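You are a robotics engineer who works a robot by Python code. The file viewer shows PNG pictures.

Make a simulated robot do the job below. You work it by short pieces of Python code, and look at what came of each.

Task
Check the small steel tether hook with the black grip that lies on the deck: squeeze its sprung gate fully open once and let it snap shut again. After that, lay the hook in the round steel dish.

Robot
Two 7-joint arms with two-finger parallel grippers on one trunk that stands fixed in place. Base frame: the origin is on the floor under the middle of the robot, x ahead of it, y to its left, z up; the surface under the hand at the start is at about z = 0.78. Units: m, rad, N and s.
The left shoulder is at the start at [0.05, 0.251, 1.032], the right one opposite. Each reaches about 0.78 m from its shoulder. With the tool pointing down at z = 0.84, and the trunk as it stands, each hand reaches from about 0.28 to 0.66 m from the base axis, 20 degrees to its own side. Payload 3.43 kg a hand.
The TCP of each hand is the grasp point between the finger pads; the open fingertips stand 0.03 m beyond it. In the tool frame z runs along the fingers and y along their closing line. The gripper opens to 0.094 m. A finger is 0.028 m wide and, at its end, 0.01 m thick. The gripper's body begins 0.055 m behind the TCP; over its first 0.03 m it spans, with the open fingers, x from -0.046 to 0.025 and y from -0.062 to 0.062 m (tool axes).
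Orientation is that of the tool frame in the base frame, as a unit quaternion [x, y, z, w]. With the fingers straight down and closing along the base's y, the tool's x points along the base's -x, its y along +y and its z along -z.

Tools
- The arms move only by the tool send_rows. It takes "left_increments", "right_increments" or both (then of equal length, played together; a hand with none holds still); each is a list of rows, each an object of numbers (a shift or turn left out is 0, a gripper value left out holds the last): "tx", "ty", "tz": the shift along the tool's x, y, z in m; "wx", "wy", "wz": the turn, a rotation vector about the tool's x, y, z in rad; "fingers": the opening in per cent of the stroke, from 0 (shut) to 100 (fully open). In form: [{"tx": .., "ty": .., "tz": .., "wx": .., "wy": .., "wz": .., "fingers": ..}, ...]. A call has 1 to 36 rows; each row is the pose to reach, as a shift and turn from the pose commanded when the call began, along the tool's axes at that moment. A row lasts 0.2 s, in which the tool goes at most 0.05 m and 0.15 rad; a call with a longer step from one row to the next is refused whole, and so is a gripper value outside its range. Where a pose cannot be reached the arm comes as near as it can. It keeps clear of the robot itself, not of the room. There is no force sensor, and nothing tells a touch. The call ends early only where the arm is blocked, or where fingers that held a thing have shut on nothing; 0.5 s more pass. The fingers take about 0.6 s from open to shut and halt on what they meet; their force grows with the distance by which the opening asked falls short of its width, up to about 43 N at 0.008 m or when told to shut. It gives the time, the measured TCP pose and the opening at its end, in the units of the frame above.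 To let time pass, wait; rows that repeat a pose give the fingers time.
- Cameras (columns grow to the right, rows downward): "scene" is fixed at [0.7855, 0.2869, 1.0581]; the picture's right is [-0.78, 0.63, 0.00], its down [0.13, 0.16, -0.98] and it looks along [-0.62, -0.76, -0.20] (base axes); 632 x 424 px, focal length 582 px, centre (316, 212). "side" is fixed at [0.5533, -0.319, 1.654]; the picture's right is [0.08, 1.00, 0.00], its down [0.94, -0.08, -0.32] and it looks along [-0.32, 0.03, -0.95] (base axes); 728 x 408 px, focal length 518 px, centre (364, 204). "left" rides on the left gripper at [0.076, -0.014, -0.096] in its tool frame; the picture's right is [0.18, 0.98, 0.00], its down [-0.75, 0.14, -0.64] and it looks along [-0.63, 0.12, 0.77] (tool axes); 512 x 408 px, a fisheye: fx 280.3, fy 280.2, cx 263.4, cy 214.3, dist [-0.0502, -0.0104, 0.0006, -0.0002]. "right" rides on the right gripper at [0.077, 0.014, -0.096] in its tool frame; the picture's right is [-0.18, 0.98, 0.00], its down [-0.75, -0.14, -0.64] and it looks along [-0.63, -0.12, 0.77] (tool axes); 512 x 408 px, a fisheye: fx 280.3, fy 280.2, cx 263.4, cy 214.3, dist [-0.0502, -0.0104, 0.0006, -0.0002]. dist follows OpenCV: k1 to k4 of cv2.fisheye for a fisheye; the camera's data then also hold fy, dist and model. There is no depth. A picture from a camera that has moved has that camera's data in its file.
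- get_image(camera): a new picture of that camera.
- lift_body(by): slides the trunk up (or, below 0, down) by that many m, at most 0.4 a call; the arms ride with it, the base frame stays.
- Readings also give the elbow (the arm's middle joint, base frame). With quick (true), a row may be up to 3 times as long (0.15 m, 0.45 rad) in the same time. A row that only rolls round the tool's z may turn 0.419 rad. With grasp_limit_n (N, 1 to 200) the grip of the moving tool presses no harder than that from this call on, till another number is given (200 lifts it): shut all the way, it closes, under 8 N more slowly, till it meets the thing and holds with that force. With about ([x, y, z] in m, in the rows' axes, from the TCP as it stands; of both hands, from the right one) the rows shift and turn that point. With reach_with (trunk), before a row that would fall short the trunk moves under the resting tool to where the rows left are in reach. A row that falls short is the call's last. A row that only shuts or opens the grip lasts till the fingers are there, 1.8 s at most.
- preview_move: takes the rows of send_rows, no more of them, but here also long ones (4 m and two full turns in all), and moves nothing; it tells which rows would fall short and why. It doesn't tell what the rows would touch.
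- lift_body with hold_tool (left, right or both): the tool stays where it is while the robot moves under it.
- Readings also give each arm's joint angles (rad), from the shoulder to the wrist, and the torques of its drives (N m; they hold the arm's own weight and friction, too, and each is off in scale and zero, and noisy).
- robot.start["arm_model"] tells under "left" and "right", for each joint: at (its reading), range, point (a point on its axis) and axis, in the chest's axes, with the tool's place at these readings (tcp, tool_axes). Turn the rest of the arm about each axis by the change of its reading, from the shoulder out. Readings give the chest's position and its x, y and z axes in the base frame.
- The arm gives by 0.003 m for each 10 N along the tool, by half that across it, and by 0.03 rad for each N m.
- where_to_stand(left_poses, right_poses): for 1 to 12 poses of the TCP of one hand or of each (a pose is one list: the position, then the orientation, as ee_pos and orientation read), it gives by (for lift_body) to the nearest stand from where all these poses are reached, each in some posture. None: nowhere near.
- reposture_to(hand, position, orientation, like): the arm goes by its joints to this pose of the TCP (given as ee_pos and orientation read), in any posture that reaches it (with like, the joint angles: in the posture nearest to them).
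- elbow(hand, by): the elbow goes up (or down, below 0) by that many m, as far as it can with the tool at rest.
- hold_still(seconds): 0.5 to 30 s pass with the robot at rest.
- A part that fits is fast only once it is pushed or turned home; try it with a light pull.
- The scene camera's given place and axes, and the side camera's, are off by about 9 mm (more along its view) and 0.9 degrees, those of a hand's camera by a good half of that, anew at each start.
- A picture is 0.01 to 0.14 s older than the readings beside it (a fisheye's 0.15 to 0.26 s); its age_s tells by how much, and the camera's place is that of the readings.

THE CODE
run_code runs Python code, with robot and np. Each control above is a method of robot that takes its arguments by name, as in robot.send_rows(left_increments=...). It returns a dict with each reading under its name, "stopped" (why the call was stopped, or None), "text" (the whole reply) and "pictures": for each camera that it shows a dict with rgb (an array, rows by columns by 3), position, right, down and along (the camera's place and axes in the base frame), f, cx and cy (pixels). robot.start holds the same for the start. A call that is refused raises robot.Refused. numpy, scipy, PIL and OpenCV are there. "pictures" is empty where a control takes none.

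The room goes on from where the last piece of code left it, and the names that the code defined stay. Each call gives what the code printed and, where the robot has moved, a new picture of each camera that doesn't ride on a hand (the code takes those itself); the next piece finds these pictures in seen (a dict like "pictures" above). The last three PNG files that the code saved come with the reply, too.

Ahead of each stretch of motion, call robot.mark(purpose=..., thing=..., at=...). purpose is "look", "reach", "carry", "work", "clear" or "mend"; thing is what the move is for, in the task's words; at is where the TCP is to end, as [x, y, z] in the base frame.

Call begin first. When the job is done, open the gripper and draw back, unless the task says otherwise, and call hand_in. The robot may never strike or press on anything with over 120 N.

Request:
begin()

```text
The code runs in /workdir/runs/start0.
time: 0.0
left_ee_pos: [0.4015, -0.0408, 1.0838]
left_orientation: [0.001, 1.0, 0.0, 0.0]
left_gripper_width: 0.0939
left_joint angles: [2.159, -0.047, -1.552, 1.126, -1.025, 1.803, -1.895]
left_joint torques: [11.33, 3.26, 3.88, -3.08, -0.22, 0.19, 0.12]
left_elbow: [0.2974, 0.2192, 1.1986]
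right_ee_pos: [0.347, -0.3661, 1.0109]
right_orientation: [0.0, 1.0, -0.001, 0.001]
right_gripper_width: 0.0938
right_joint angles: [-0.101, 2.169, 0.344, 1.958, -0.942, 1.527, -2.63]
right_joint torques: [6.6, 6.23, 4.94, -2.46, 0.0, 0.01, 0.04]
right_elbow: [0.0843, -0.4924, 1.2026]
trunk travel left (down, up): [-0.247, 0.184]
chest position: [-0.0005, 0.0006, 1.0309]
chest axes: [[1.0, 0.0, 0.0], [0.0, 1.0, 0.0], [0.0, 0.0, 1.0]]
at 0 s; pictures: scene, side
```

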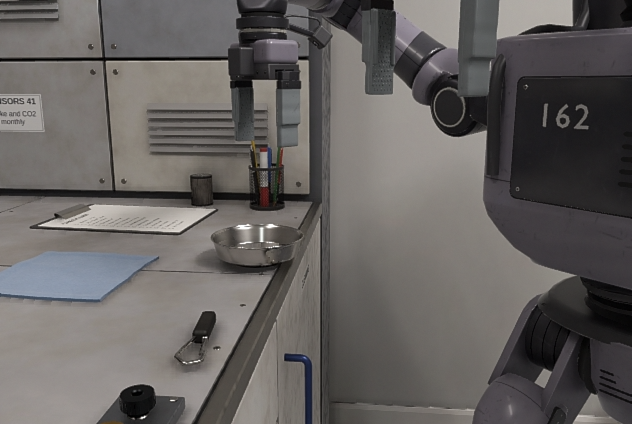

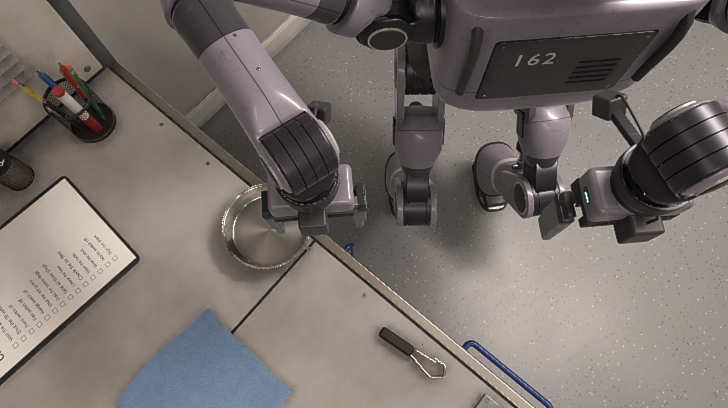

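```python
import json, pickle
from PIL import Image
print(robot.start.keys())
print(robot.start['arm_model'])
P={}
for c in ['scene','side','left','right']:
    r=robot.get_image(camera=c)
    P[c]=r['pictures'][c]
    print(c,{k:v for k,v in P[c].items() if k!='rgb'})
def crop(p,box,s,fn):
    im=Image.fromarray(p['rgb'] if isinstance(p,dict) else p).crop(box)
    im=im.resize((im.width*s,im.height*s),Image.BICUBIC); im.save(fn)
a=Image.new('RGB',(1024,408))
a.paste(Image.fromarray(P['left']['rgb']),(0,0));a.paste(Image.fromarray(P['right']['rgb']),(512,0));a.save('hands.png')
crop(P['scene'],(150,295,250,380),10,'sc.png')
crop(P['side'],(365,315,465,395),10,'si.png')
```

```text
dict_keys(['stopped', 'text', 'time', 'left_ee_pos', 'left_orientation', 'left_gripper_width', 'left_joint angles', 'left_joint torques', 'left_elbow', 'right_ee_pos', 'right_orientation', 'right_gripper_width', 'right_joint angles', 'right_joint torques', 'right_elbow', 'trunk travel left (down, up)', 'chest position', 'chest axes', 'pictures', 'arm_model'])
{'left': {'at': [2.1595, -0.04747, -1.55142, 1.12661, -1.02486, 1.80258, -1.89578], 'range': [[-1.15192, 2.96706], [-0.40143, 2.56563], [-2.56563, 2.56563], [0.03491, 2.51327], [-2.86234, 2.86234], [-2.00713, 2.00713], [-3.00197, 3.00197]], 'point': [[0.05, 0.1867, 0.0], [0.05, 0.2511, 0.0], [0.1242, 0.2469, 0.0495], [0.2962, 0.217, 0.1648], [0.3404, 0.1398, 0.1961], [0.4014, -0.0408, 0.2409], [0.4014, -0.0408, 0.1859]], 'axis': [[0.0, -1.0, 0.0], [-0.5552, 0.0, 0.8317], [-0.8308, 0.0475, -0.5546], [0.5544, -0.0194, -0.8321], [-0.3117, 0.9222, -0.2291], [0.9474, 0.3201, -0.0003], [0.0005, -0.0004, 1.0]], 'slides': [False, False, False, False, False, False, False], 'tcp': [0.4013, -0.0407, 0.0509], 'tool_axes': [[-1.0, -0.0008, 0.0005], [-0.0008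, 1.0, 0.0004], [-0.0005, 0.0004, -1.0]]}, 'right': {'at': [-0.10036, 2.16875, 0.34348, 1.95913, -0.9423, 1.52769, -2.63091], 'range': [[-1.15192, 2.96706], [-0.40143, 2.56563], [-2.56563, 2.56563], [0.03491, 2.51327], [-2.86234, 2.86234], [-2.00713, 2.00713], [-3.00197, 3.00197]], 'point': [[0.05, -0.1867, 0.0], [0.05, -0.2511, 0.0], [0.055, -0.3249, 0.05], [0.0861, -0.4933, 0.1703], [0.1748, -0.4622, 0.1781], [0.3455, -0.3665, 0.1697], [0.3455, -0.3665, 0.1147]], 'axis': [[0.0, -1.0, 0.0], [-0.995, 0.0, 0.1002], [0.0564, -0.8265, 0.5601], [-0.257, 0.5301, 0.8081], [0.8716, 0.4883, -0.0431], [-0.4888, 0.8724, -0.0001], [0.0001, -0.0001, -1.0]], 'slides': [False, False, False, False, False, False, False], 'tcp': [0.3455, -0.3666, -0.0203], 'tool_axes': [[-1.0, 0.0, -0.0001], [0.0, 1.0, -0.0001], [0.0001, -0.0001, -1.0]]}}
scene {'position': array([0.7855, 0.2869, 1.0581]), 'right': array([-0.7766,  0.63  ,  0.    ]), 'down': array([ 0.128 ,  0.1578, -0.9791]), 'along': array([-0.6169, -0.7604, -0.2032]), 'f': 582.5, 'cx': 316.0, 'cy': 212.0, 'age_s': 0.024}
side {'position': array([ 0.5533, -0.319 ,  1.654 ]), 'right': array([0.0828, 0.9966, 0.    ]), 'down': array([ 0.9443, -0.0785, -0.3197]), 'along': array([-0.3186,  0.0265, -0.9475]), 'f': 517.8, 'cx': 364.0, 'cy': 204.0, 'age_s': 0.025}
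left {'position': array([ 0.3247, -0.0531,  1.1783]), 'right': array([-1.860e-01,  9.826e-01,  2.000e-04]), 'down': array([0.754 , 0.1426, 0.6412]), 'along': array([ 0.6301,  0.1194, -0.7674]), 'f': 280.3, 'cx': 263.4, 'cy': 214.3, 'fy': 280.2, 'dist': array([-0.0502, -0.0104,  0.0006, -0.0002]), 'model': 'fisheye', 'age_s': 0.157}
right {'position': array([ 0.2681, -0.3526,  1.1076]), 'right': array([1.838e-01, 9.830e-01, 3.000e-04]), 'down': array([ 0.7543, -0.1413,  0.6411]), 'along': array([ 0.6303, -0.1176, -0.7674]), 'f': 280.3, 'cx': 263.4, 'cy': 214.3, 'fy': 280.2, 'dist': array([-0.0502, -0.0104,  0.0006, -0.0002]), 'model': 'fisheye', 'age_s': 0.194}
at 0 s; pictures: hands.png, sc.png, si.png
```

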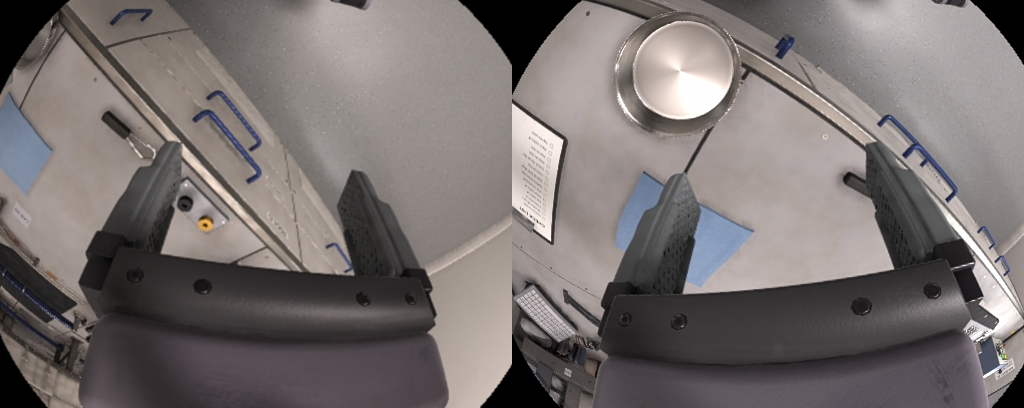

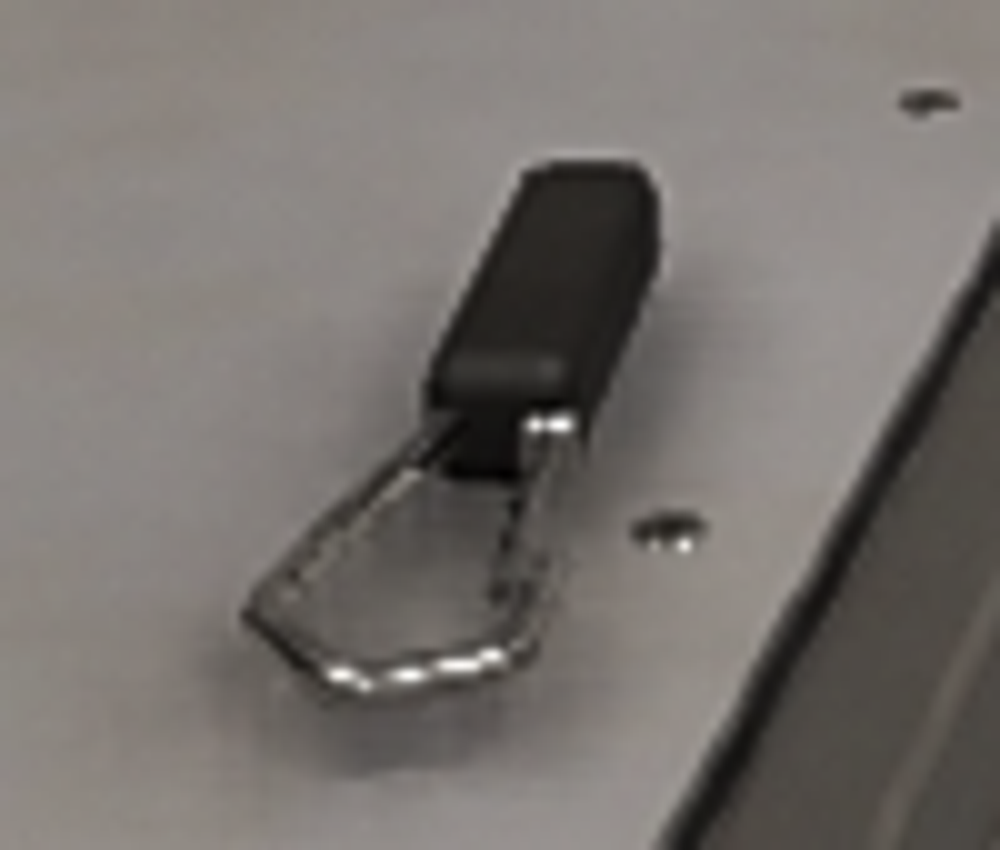

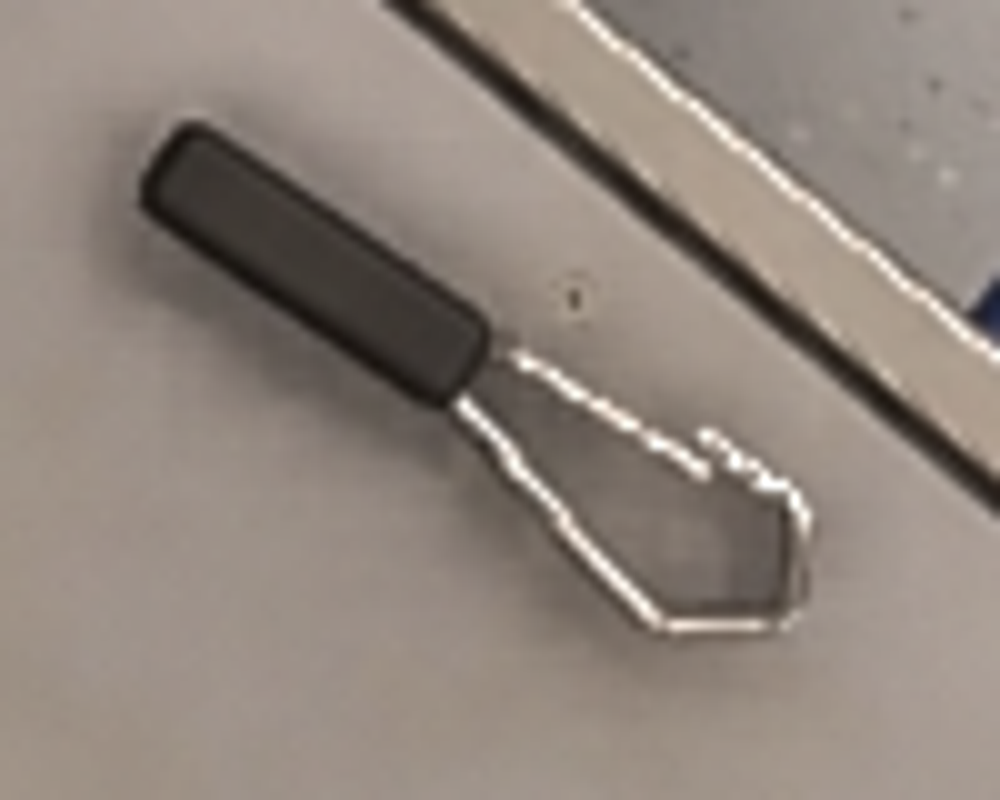

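```python
import cv2
from scipy.spatial.transform import Rotation as Rot
np.set_printoptions(precision=4,suppress=True)
def camR(p):
    M=np.array([p['right'],p['down'],p['along']]).T
    U,_,V=np.linalg.svd(M); return U@V
def ray(p,u,v):
    if p.get('model')=='fisheye':
        K=np.array([[p['f'],0,p['cx']],[0,p['fy'],p['cy']],[0,0,1]])
        xy=cv2.fisheye.undistortPoints(np.array([[[u,v]]],float),K,np.array(p['dist'],float))[0,0]
    else: xy=[(u-p['cx'])/p['f'],(v-p['cy'])/p['f']]
    d=camR(p)@np.array([xy[0],xy[1],1.]); return np.array(p['position']),d/np.linalg.norm(d)
def proj(p,X):
    X=np.atleast_2d(X); c=(X-p['position'])@camR(p)
    if p.get('model')=='fisheye':
        r=np.hypot(c[:,0],c[:,1]); th=np.arctan2(r,c[:,2]); k=p['dist']
        td=th*(1+k[0]*th**2+k[1]*th**4+k[2]*th**6+k[3]*th**8)
        return np.c_[p['cx']+p['f']*td*c[:,0]/r,p['cy']+p['fy']*td*c[:,1]/r]
    return np.c_[p['cx']+p['f']*c[:,0]/c[:,2],p['cy']+p['f']*c[:,1]/c[:,2]]
def onz(p,u,v,z):
    o,d=ray(p,u,v); return o+d*(z-o[2])/d[2]
def tri(obs):
    A=np.zeros((3,3));b=np.zeros(3);rs=[ray(*o) for o in obs]
    for o,d in rs:
        M=np.eye(3)-np.outer(d,d);A+=M;b+=M@o
    X=np.linalg.solve(A,b)
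    return X,[float(np.round(np.linalg.norm(np.cross(X-o,d)),4)) for o,d in rs]
print('screw1',tri([(P['scene'],217,348),(P['side'],422.4,344.8)]))
print('screw2',tri([(P['scene'],243,305.2),(P['side'],364,295.5)]), tri([(P['scene'],243,305.2),(P['side'],364,295.5),(P['right'],313,137),(P['left'],95,79)]))
print('gripend',tri([(P['scene'],208.5,311.5),(P['side'],382,331)]))
print('corner',tri([(P['scene'],176,356),(P['side'],431,377.5)]))
crop(P['left'],(85,95,185,175),10,'l.png')
crop(P['right'],(90,0,390,220),4,'r.png')
crop(P['scene'],(190,205,330,285),8,'sc.png')
```

```text
screw1 (array([ 0.5087, -0.2208,  0.7943]), [0.0011, 0.0011])
screw2 (array([ 0.4224, -0.3076,  0.7954]), [0.0012, 0.0012]) (array([ 0.4204, -0.3107,  0.7888]), [0.0051, 0.0034, 0.0071, 0.0059])
gripend (array([ 0.4831, -0.2841,  0.8093]), [0.001, 0.001])
corner (array([ 0.5586, -0.2141,  0.8028]), [0.0017, 0.0017])
at 0 s; pictures: l.png, r.png, sc.png
```

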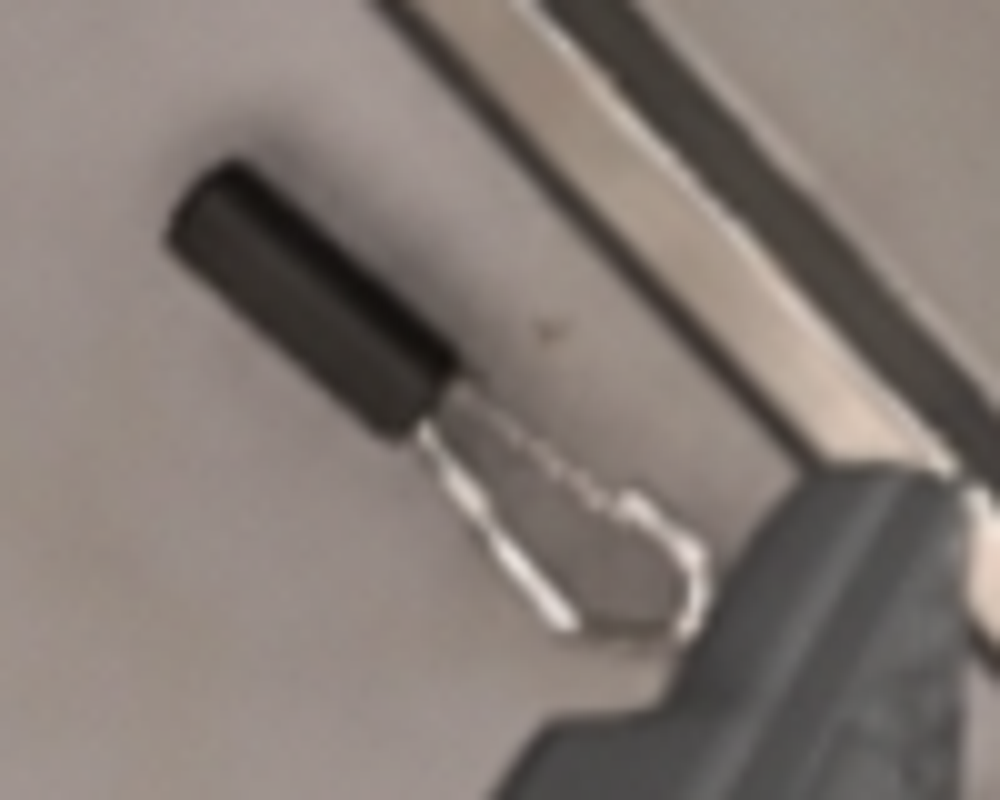

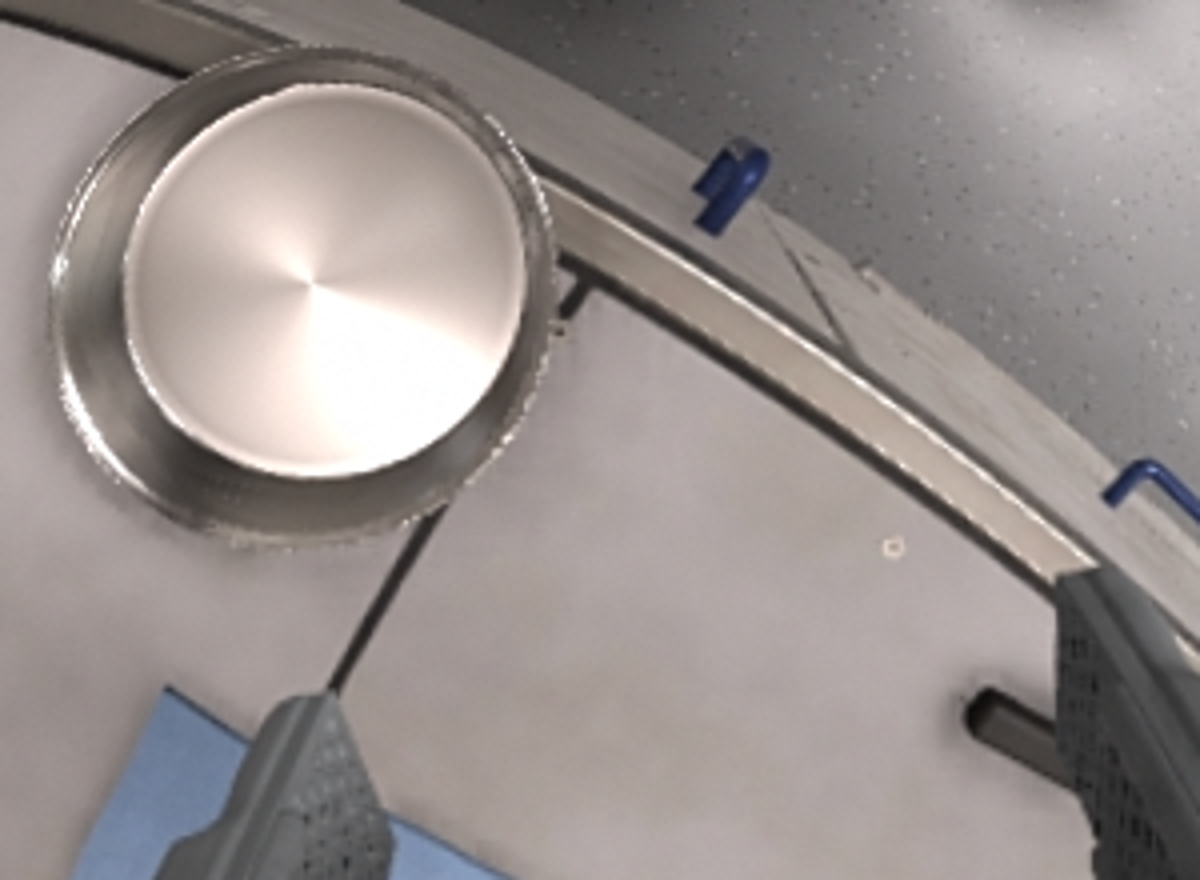

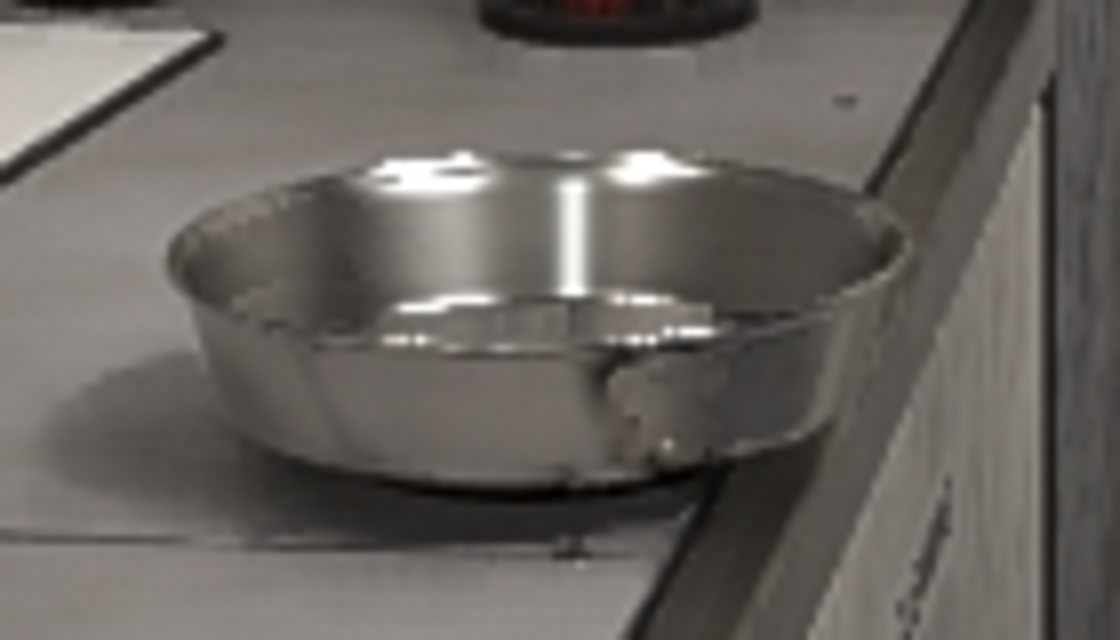

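```python
def avg(c,n=8):
    ps=[robot.get_image(camera=c)['pictures'][c] for i in range(n)]
    p=dict(ps[-1]); p['rgb']=np.mean([q['rgb'].astype(float) for q in ps],0).round().astype(np.uint8); 
    p['sd']=np.std([q['rgb'].astype(float) for q in ps],0).mean()
    return p
P0={c:avg(c,4) for c in P}
print({c:P0[c]['sd'] for c in P0})
pts={'gend':(165,155),'gfront':(470,375),'hinge':(497,345),'gtip':(710,472),'nose':(700,432),'n2':(805,505),'n3':(790,622),'n4':(660,622),'s1':(555,520),'s0':(457,400)}
H={k:onz(P['side'],365+u/10-.5,315+v/10-.5,0.795) for k,(u,v) in pts.items()}
ax=H['gfront']-H['gend'];ax/=np.linalg.norm(ax);ay=np.cross([0,0,1],ax)
print(np.degrees(np.arctan2(ax[1],ax[0])))
for k in H: print(k,H[k],((H[k]-H['gfront'])@np.array([ax,ay]).T*1000).round(1))
crop(P0['scene'],(0,0,632,424),3,'sc.png')
crop(P0['side'],(0,0,728,408),2,'si.png')
a=Image.new('RGB',(1024,408))
a.paste(Image.fromarray(P0['left']['rgb']),(0,0));a.paste(Image.fromarray(P0['right']['rgb']),(512,0));a.resize((2048,816),Image.BICUBIC).save('hands.png')
```

```text
{'scene': np.float64(0.60270704270134), 'side': np.float64(0.6226432718899835), 'left': np.float64(2.4301117875078253), 'right': np.float64(2.31474858087133)}
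49.92257965770463
gend [ 0.4812 -0.2854  0.795 ] [-59.3  -0. ]
gfront [ 0.5193 -0.2401  0.795 ] [0. 0.]
hinge [ 0.5151 -0.2352  0.795 ] [1.  6.3]
gtip [ 0.5372 -0.2037  0.795 ] [39.3  9.7]
nose [ 0.531  -0.2046  0.795 ] [34.7 13.9]
n2 [ 0.5434 -0.1894  0.795 ] [54.3 14.2]
n3 [ 0.5607 -0.1941  0.795 ] [61.8 -2. ]
n4 [ 0.559  -0.2145  0.795 ] [ 45.1 -13.9]
s1 [ 0.5424 -0.2291  0.795 ] [ 23.2 -10.6]
s0 [ 0.523  -0.2426  0.795 ] [ 0.4 -4.4]
at 0 s; pictures: sc.png, si.png
```

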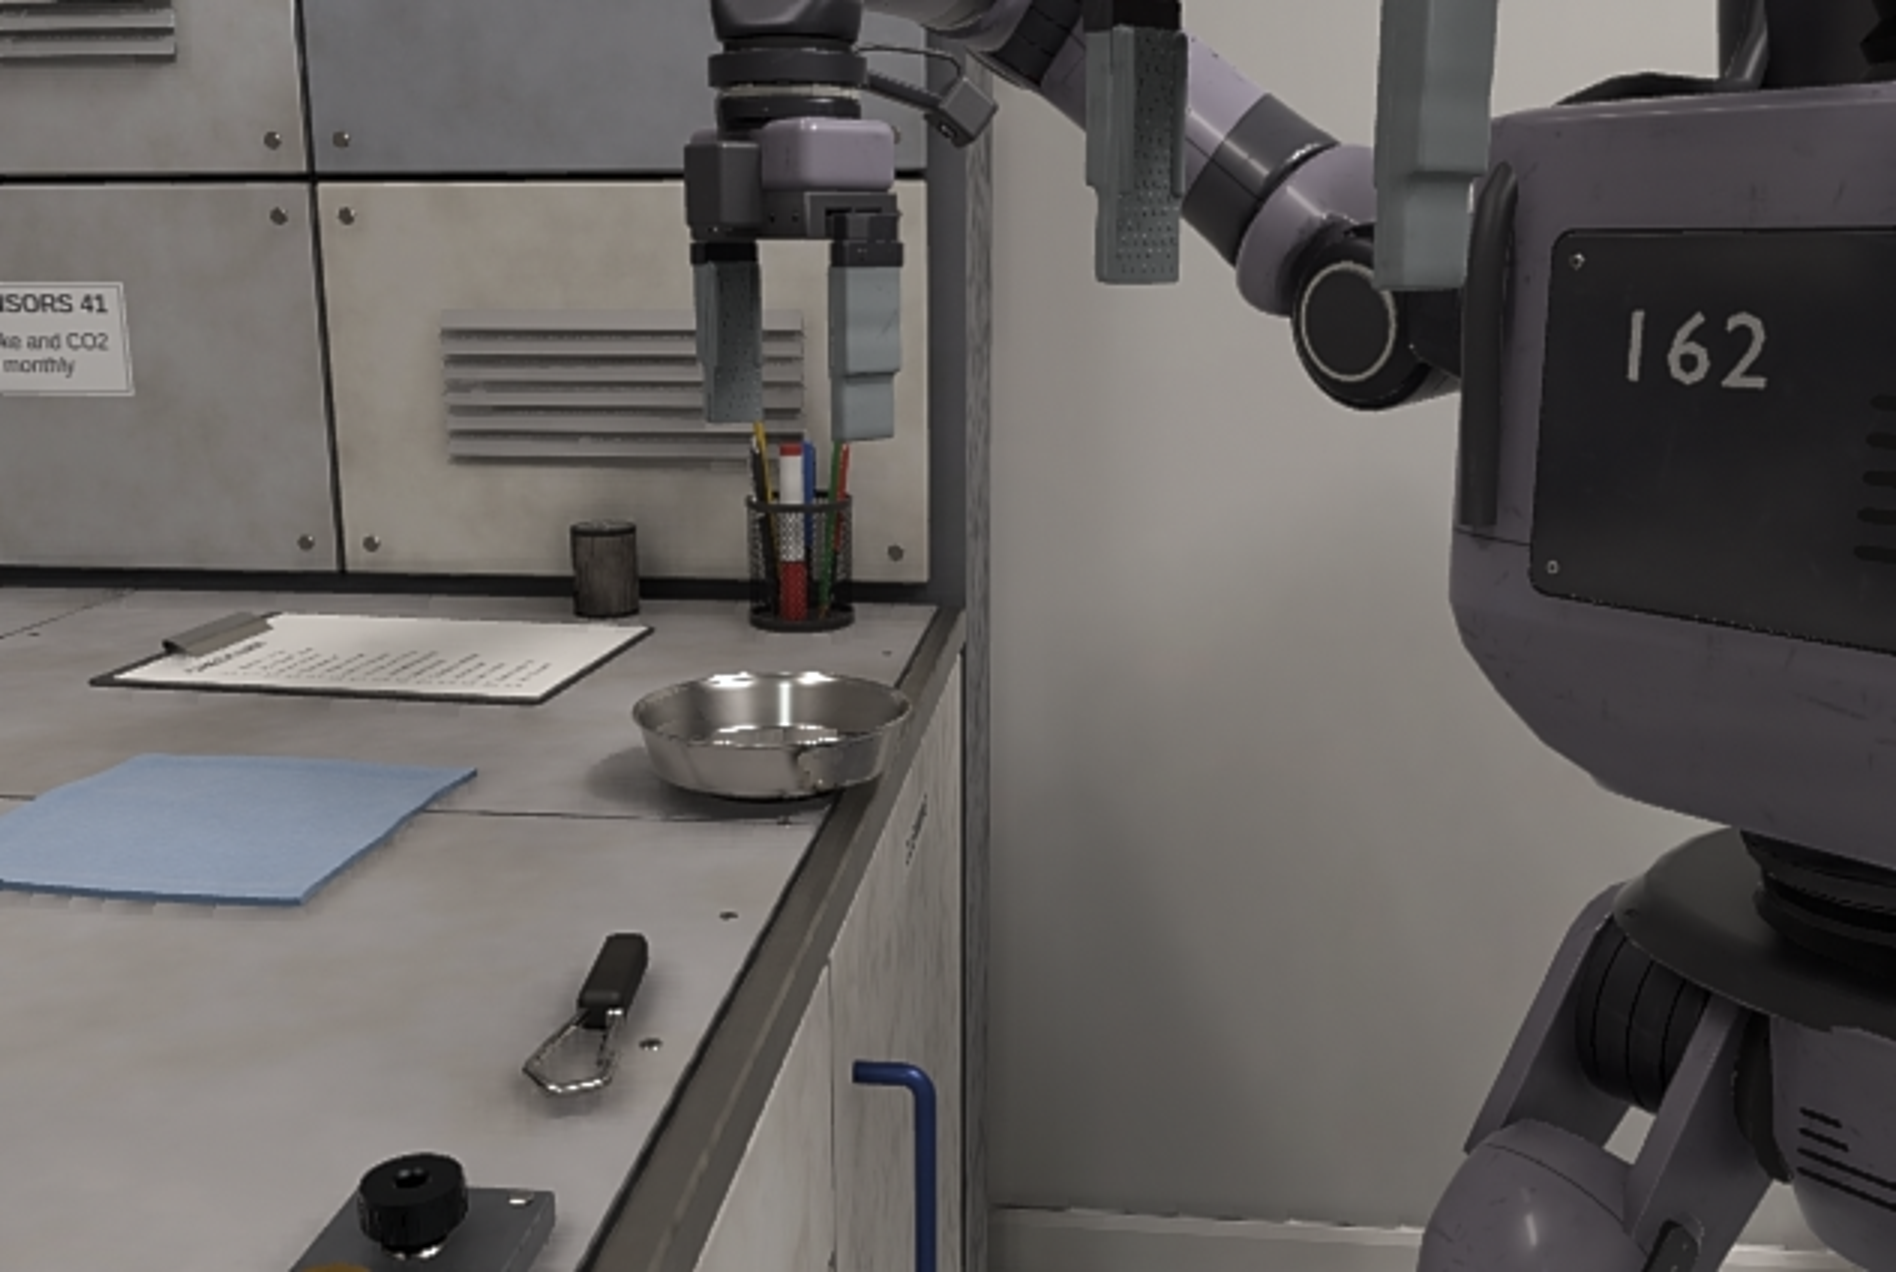

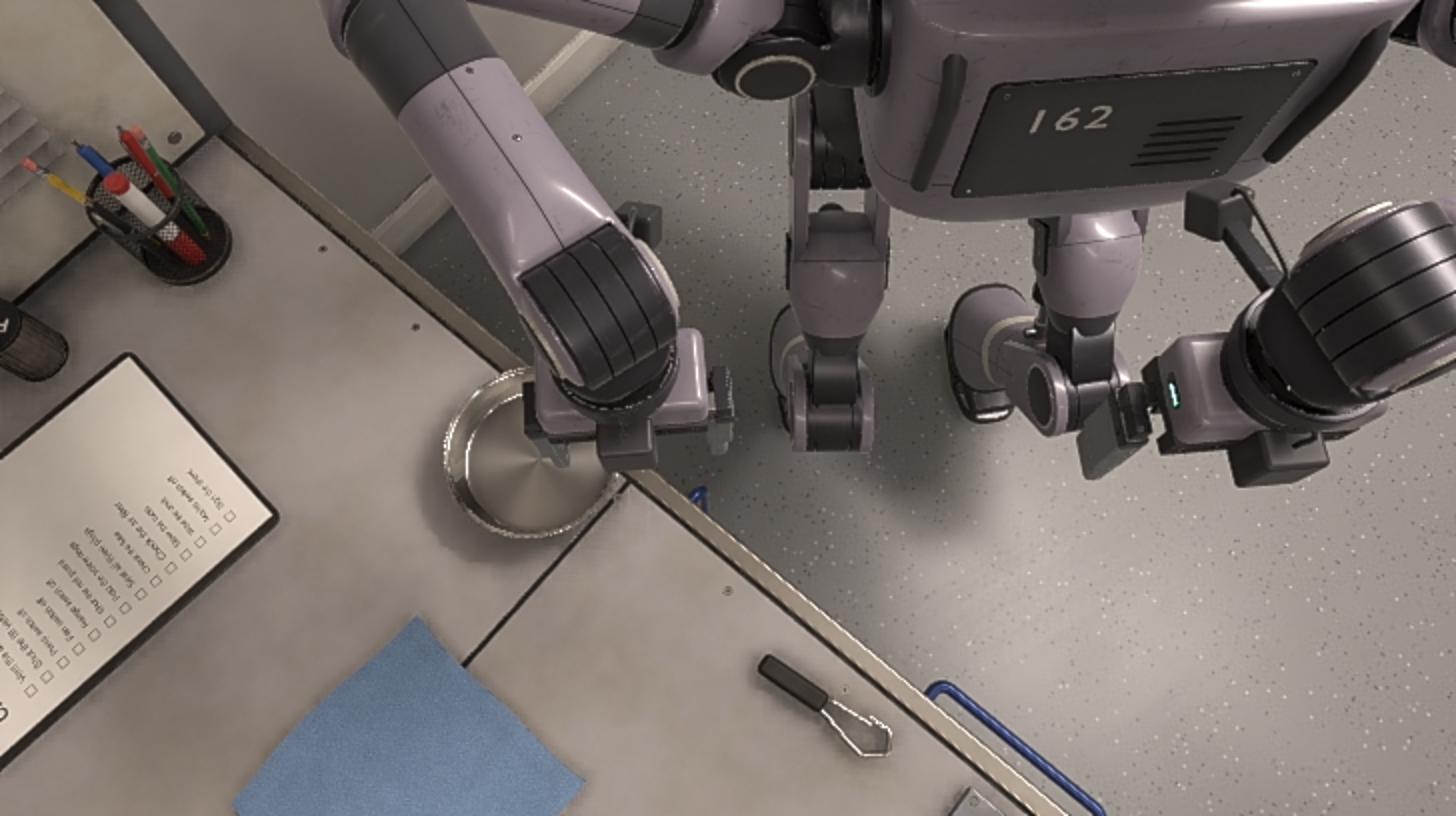

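```python
from scipy.spatial.transform import Slerp
def toolR(psi,tilt):
    # camera side (tool x) toward heading psi; fingers lean forward toward psi by tilt
    psi=np.radians(psi);t=np.radians(tilt)
    d=np.array([np.cos(psi),np.sin(psi),0]);up=np.array([0,0,1.])
    z=d*np.sin(t)-up*np.cos(t); x=d*np.cos(t)+up*np.sin(t)
    return np.array([x,np.cross(z,x),z]).T
cmd={'p':np.array([0.3455,-0.3665,1.0114]),'R':np.diag([-1.,1,-1]),'f':100.}
def mkrows(poses):
    rows=[]
    for p,R,f in poses:
        t=cmd['R'].T@(p-cmd['p']); w=Rot.from_matrix(cmd['R'].T@R).as_rotvec()
        rows.append(dict(tx=float(t[0]),ty=float(t[1]),tz=float(t[2]),wx=float(w[0]),wy=float(w[1]),wz=float(w[2]),fingers=float(f)))
    return rows
def ease(n,a=0.25):
    t=(np.arange(n)+.5)/n; v=np.minimum(1,np.minimum(t,1-t)/a); s=np.cumsum(v); return s/s[-1]
def line(p,R,f,n):
    sl=Slerp([0,1],Rot.from_matrix([cmd['R'],R]))
    return [(cmd['p']+(p-cmd['p'])*s,sl(min(s,1)).as_matrix(),cmd['f']+(f-cmd['f'])*s) for s in ease(n)]
LOG=[]
def go(poses,**kw):
    r=robot.send_rows(right_increments=mkrows(poses),**kw)
    cmd['p'],cmd['R'],cmd['f']=poses[-1]
    Rm=Rot.from_quat(r['right_orientation']).as_matrix()
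    print('stopped',r['stopped'],'cmd',cmd['p'],'meas',r['right_ee_pos'],'rot err',Rot.from_matrix(Rm@cmd['R'].T).as_rotvec(),'w',r['right_gripper_width'])
    print(r['right_joint angles'],r['right_joint torques'],r['chest position'])
    LOG.append((dict(cmd),r)); return r
R1=toolR(40,35)
tip=np.array([0.530,-0.226,0.79])
p1=tip-0.03*R1[:,2]+0.014*R1[:,0]+np.array([-0.02,-0.017,0.085])
print(p1)
ps=line(p1,R1,60,26)
print(robot.preview_move(right_increments=mkrows(ps))['text'])
p2=tip-0.03*R1[:,2]+0.014*R1[:,0]
print(robot.preview_move(right_increments=mkrows(ps+[(p2,R1,60),(np.array([0.505,-0.257,0.82]),toolR(50,0),50),(np.array([0.505,-0.257,0.9]),toolR(50,0),50),(np.array([0.335,-0.45,0.9]),toolR(20,0),50),(np.array([0.335,-0.45,0.82]),toolR(20,0),50)]))['text'])
```

```text
[ 0.5056 -0.2467  0.9076]
every row is in reach
every row is in reach
at 0 s; pictures: scene, side
```

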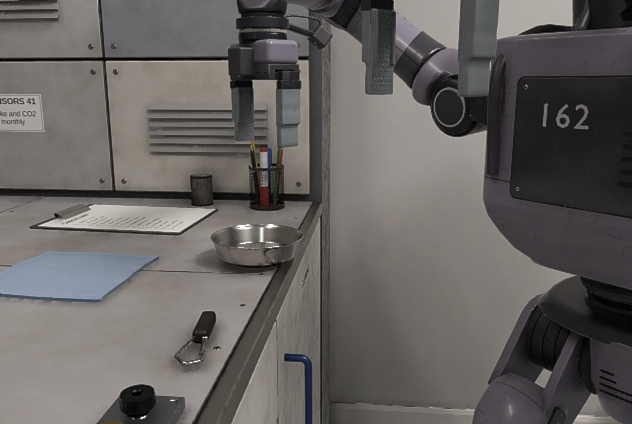

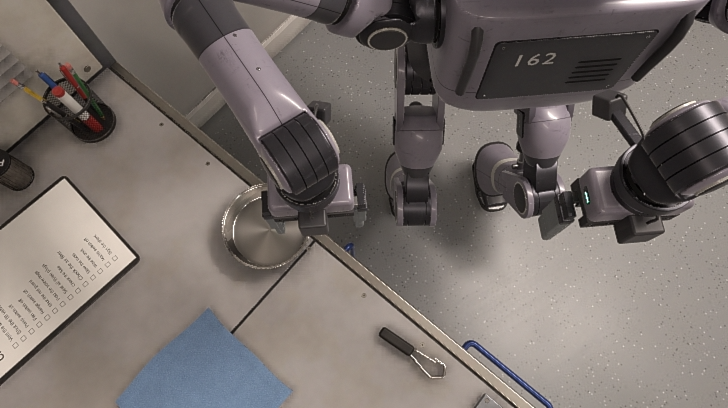

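```python
p1=np.array([0.508,-0.246,0.895])
robot.mark(purpose='reach',thing="tether hook's sprung gate",at=p1.tolist())
r=go(line(p1,R1,55,24))
P1={c:avg(c,6) for c in P}
print({k:v for k,v in P1['right'].items() if k!='rgb'})
crop(P1['right'],(0,0,512,408),3,'r.png')
```

```text
stopped None cmd [ 0.508 -0.246  0.895] meas [0.5084, -0.2468, 0.8947] rot err [ 0.0004  0.0018 -0.0025] w 0.0528
[-0.67, 2.45, 0.368, 1.868, -0.791, 0.379, -0.276] [11.12, 3.56, 4.59, -2.28, 0.1, -0.57, 0.07] [-0.0001, 0.0003, 1.0292]
{'position': array([ 0.5227, -0.2523,  1.0171]), 'right': array([ 0.5135, -0.8515, -0.106 ]), 'down': array([-0.8468, -0.5228,  0.0973]), 'along': array([-0.1383,  0.0398, -0.9896]), 'f': 280.3, 'cx': 263.4, 'cy': 214.3, 'fy': 280.2, 'dist': array([-0.0502, -0.0104,  0.0006, -0.0002]), 'model': 'fisheye', 'age_s': 0.203, 'sd': np.float64(3.11449471391426)}
at 5 s; pictures: scene, side, r.png
```

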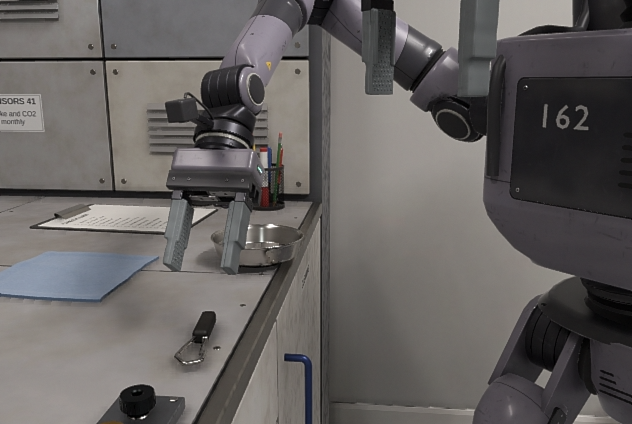

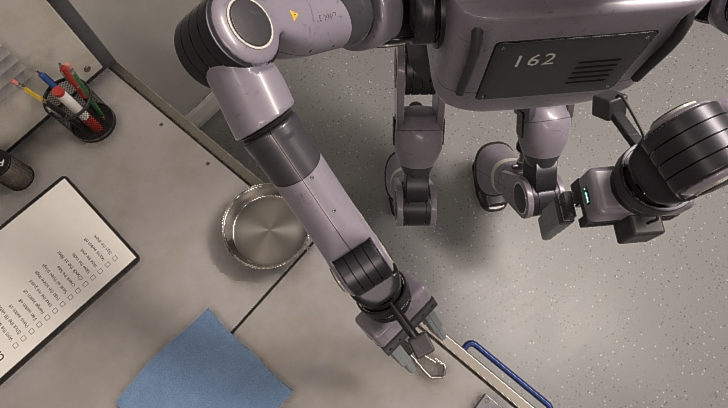

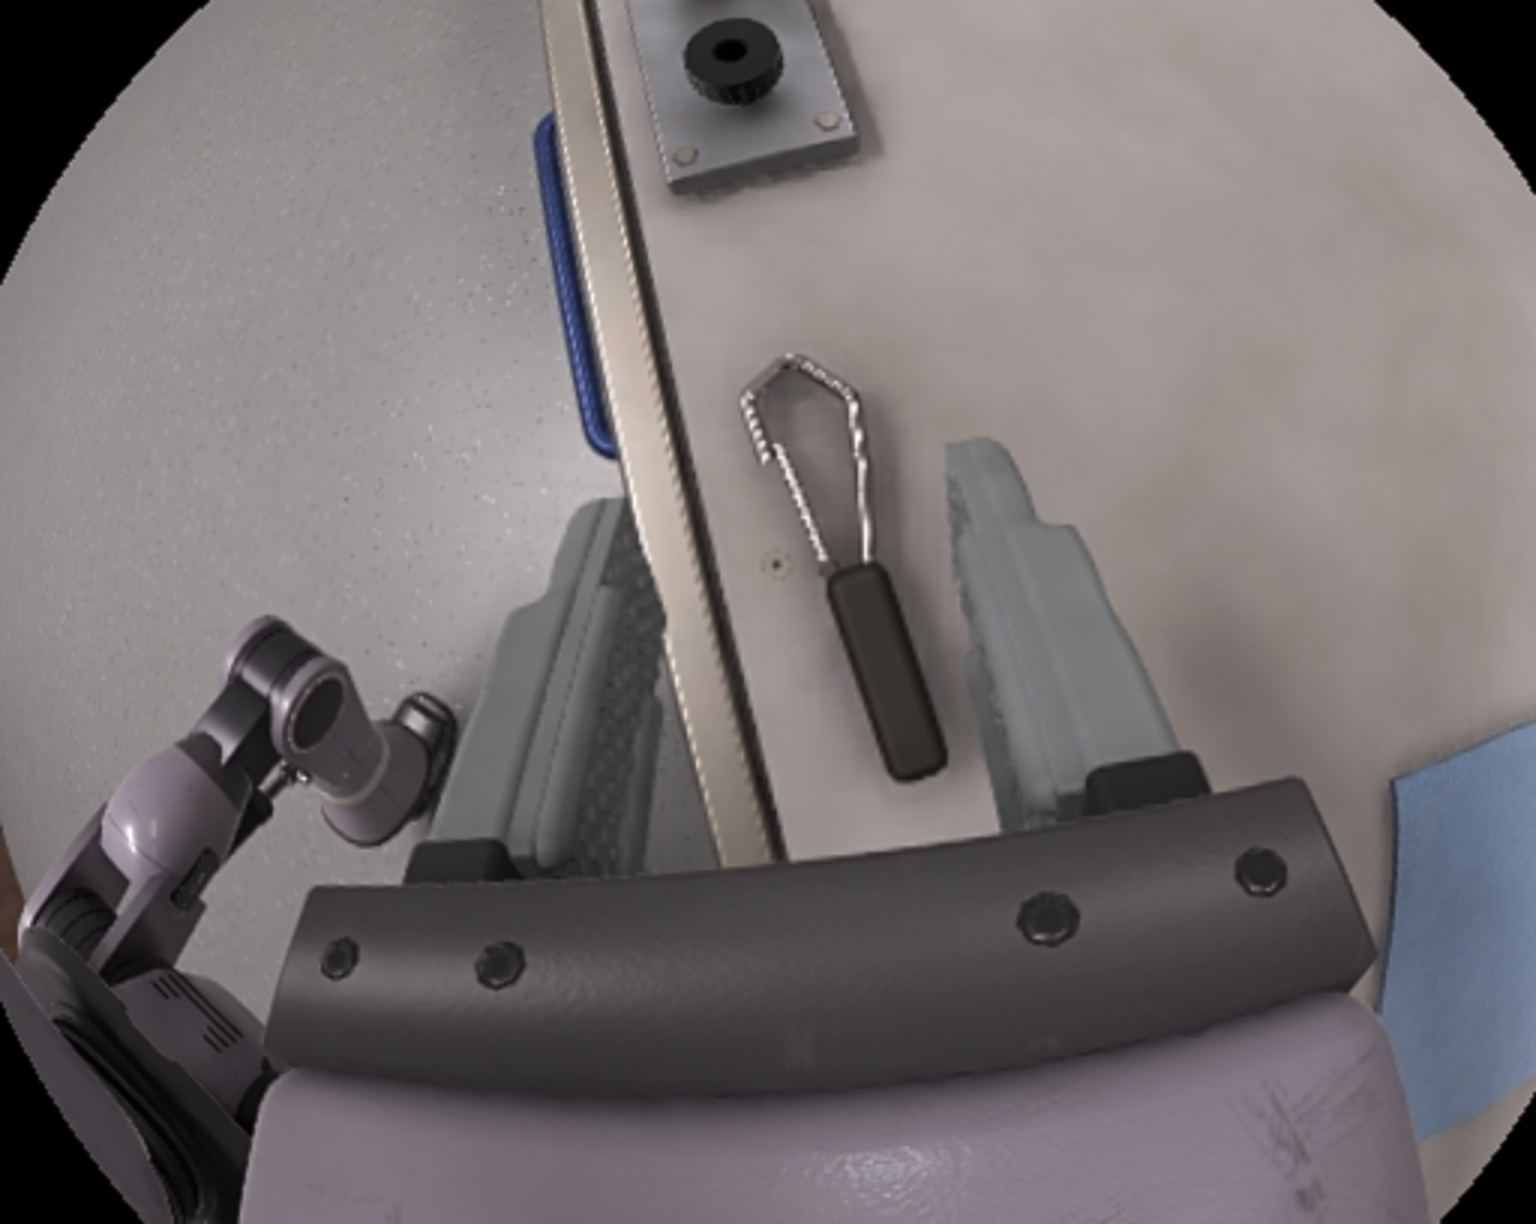

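```python
from PIL import ImageDraw
def mont(items,fn,h=12,s=12,cols=5,gamma=0.8):
    W=(2*h+1)*s; rows=(len(items)+cols-1)//cols
    M=Image.new('RGB',(cols*(W+4),rows*(W+4)))
    for i,(lab,p,u,v) in enumerate(items):
        A=np.array([[s,0,W/2-0.5-u*s],[0,s,W/2-0.5-v*s]])
        t=cv2.warpAffine(p['rgb'],A,(W,W),flags=cv2.INTER_CUBIC)
        t=Image.fromarray((255*(t/255.)**gamma).astype(np.uint8)); d=ImageDraw.Draw(t)
        c=W/2
        for k in range(-h,h+1):
            if k!=0:
                L=4 if k%5==0 else 1
                d.line([c+k*s,c-L,c+k*s,c+L],fill='red'); d.line([c-L,c+k*s,c+L,c+k*s],fill='red')
        d.ellipse([c-2,c-2,c+2,c+2],fill='lime')
        d.text((3,3),f'{lab} {u:.1f},{v:.1f}',fill='yellow')
        M.paste(t,((i%cols)*(W+4),(i//cols)*(W+4)))
    M.save(fn)
V={'sc0':P0['scene'],'si0':P0['side'],'l0':P0['left'],'r0':P0['right'],'sc1':P1['scene'],'si1':P1['side'],'l1':P1['left'],'r1':P1['right']}
OBS={
 'screw1':{'sc0':(216.5,347.6),'si0':(422,344.3),'l0':(139.5,127.5),'r1':(258.3,187.8)},
 'screw2':{'sc0':(242.5,304.7),'si0':(363.5,295),'l0':(95,79),'r0':(312.8,136.2)},
 'clothA':{'sc0':(158.5,256),'si0':(208,307.5),'r0':(131.3,171.3),'l0':(6,93)},
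 'clothB':{'sc0':(100,299),'si0':(292.5,390),'r0':(241.5,231),'l0':(54,150),'r1':(464.3,259.5)},
 'dish':{'si1':(269,230),'r0':(167.8,71)},
 'clipA':{'sc0':(180,233),'si0':(139.5,259),'r0':(55,138)},
 'pscrew':{'sc0':(173,399),'si0':(486.5,402),'r1':(227.8,51.3),'l0':(187,184)},
 'knob':{'sc0':(136.5,391),'r1':(243,16.5),'l0':(184,204)},
 'seam':{'sc0':(272,274),'si0':(313,243),'r0':(237,69.5)},
}
it=[(k+' '+c,V[c],*uv) for k in OBS for c,uv in OBS[k].items()]
mont(it[:17],'a.png');mont(it[17:],'b.png')
crop(P1['scene'],(150,170,270,290),10,'c.png')
```

```text
at 5 s; pictures: a.png, b.png, c.png
```

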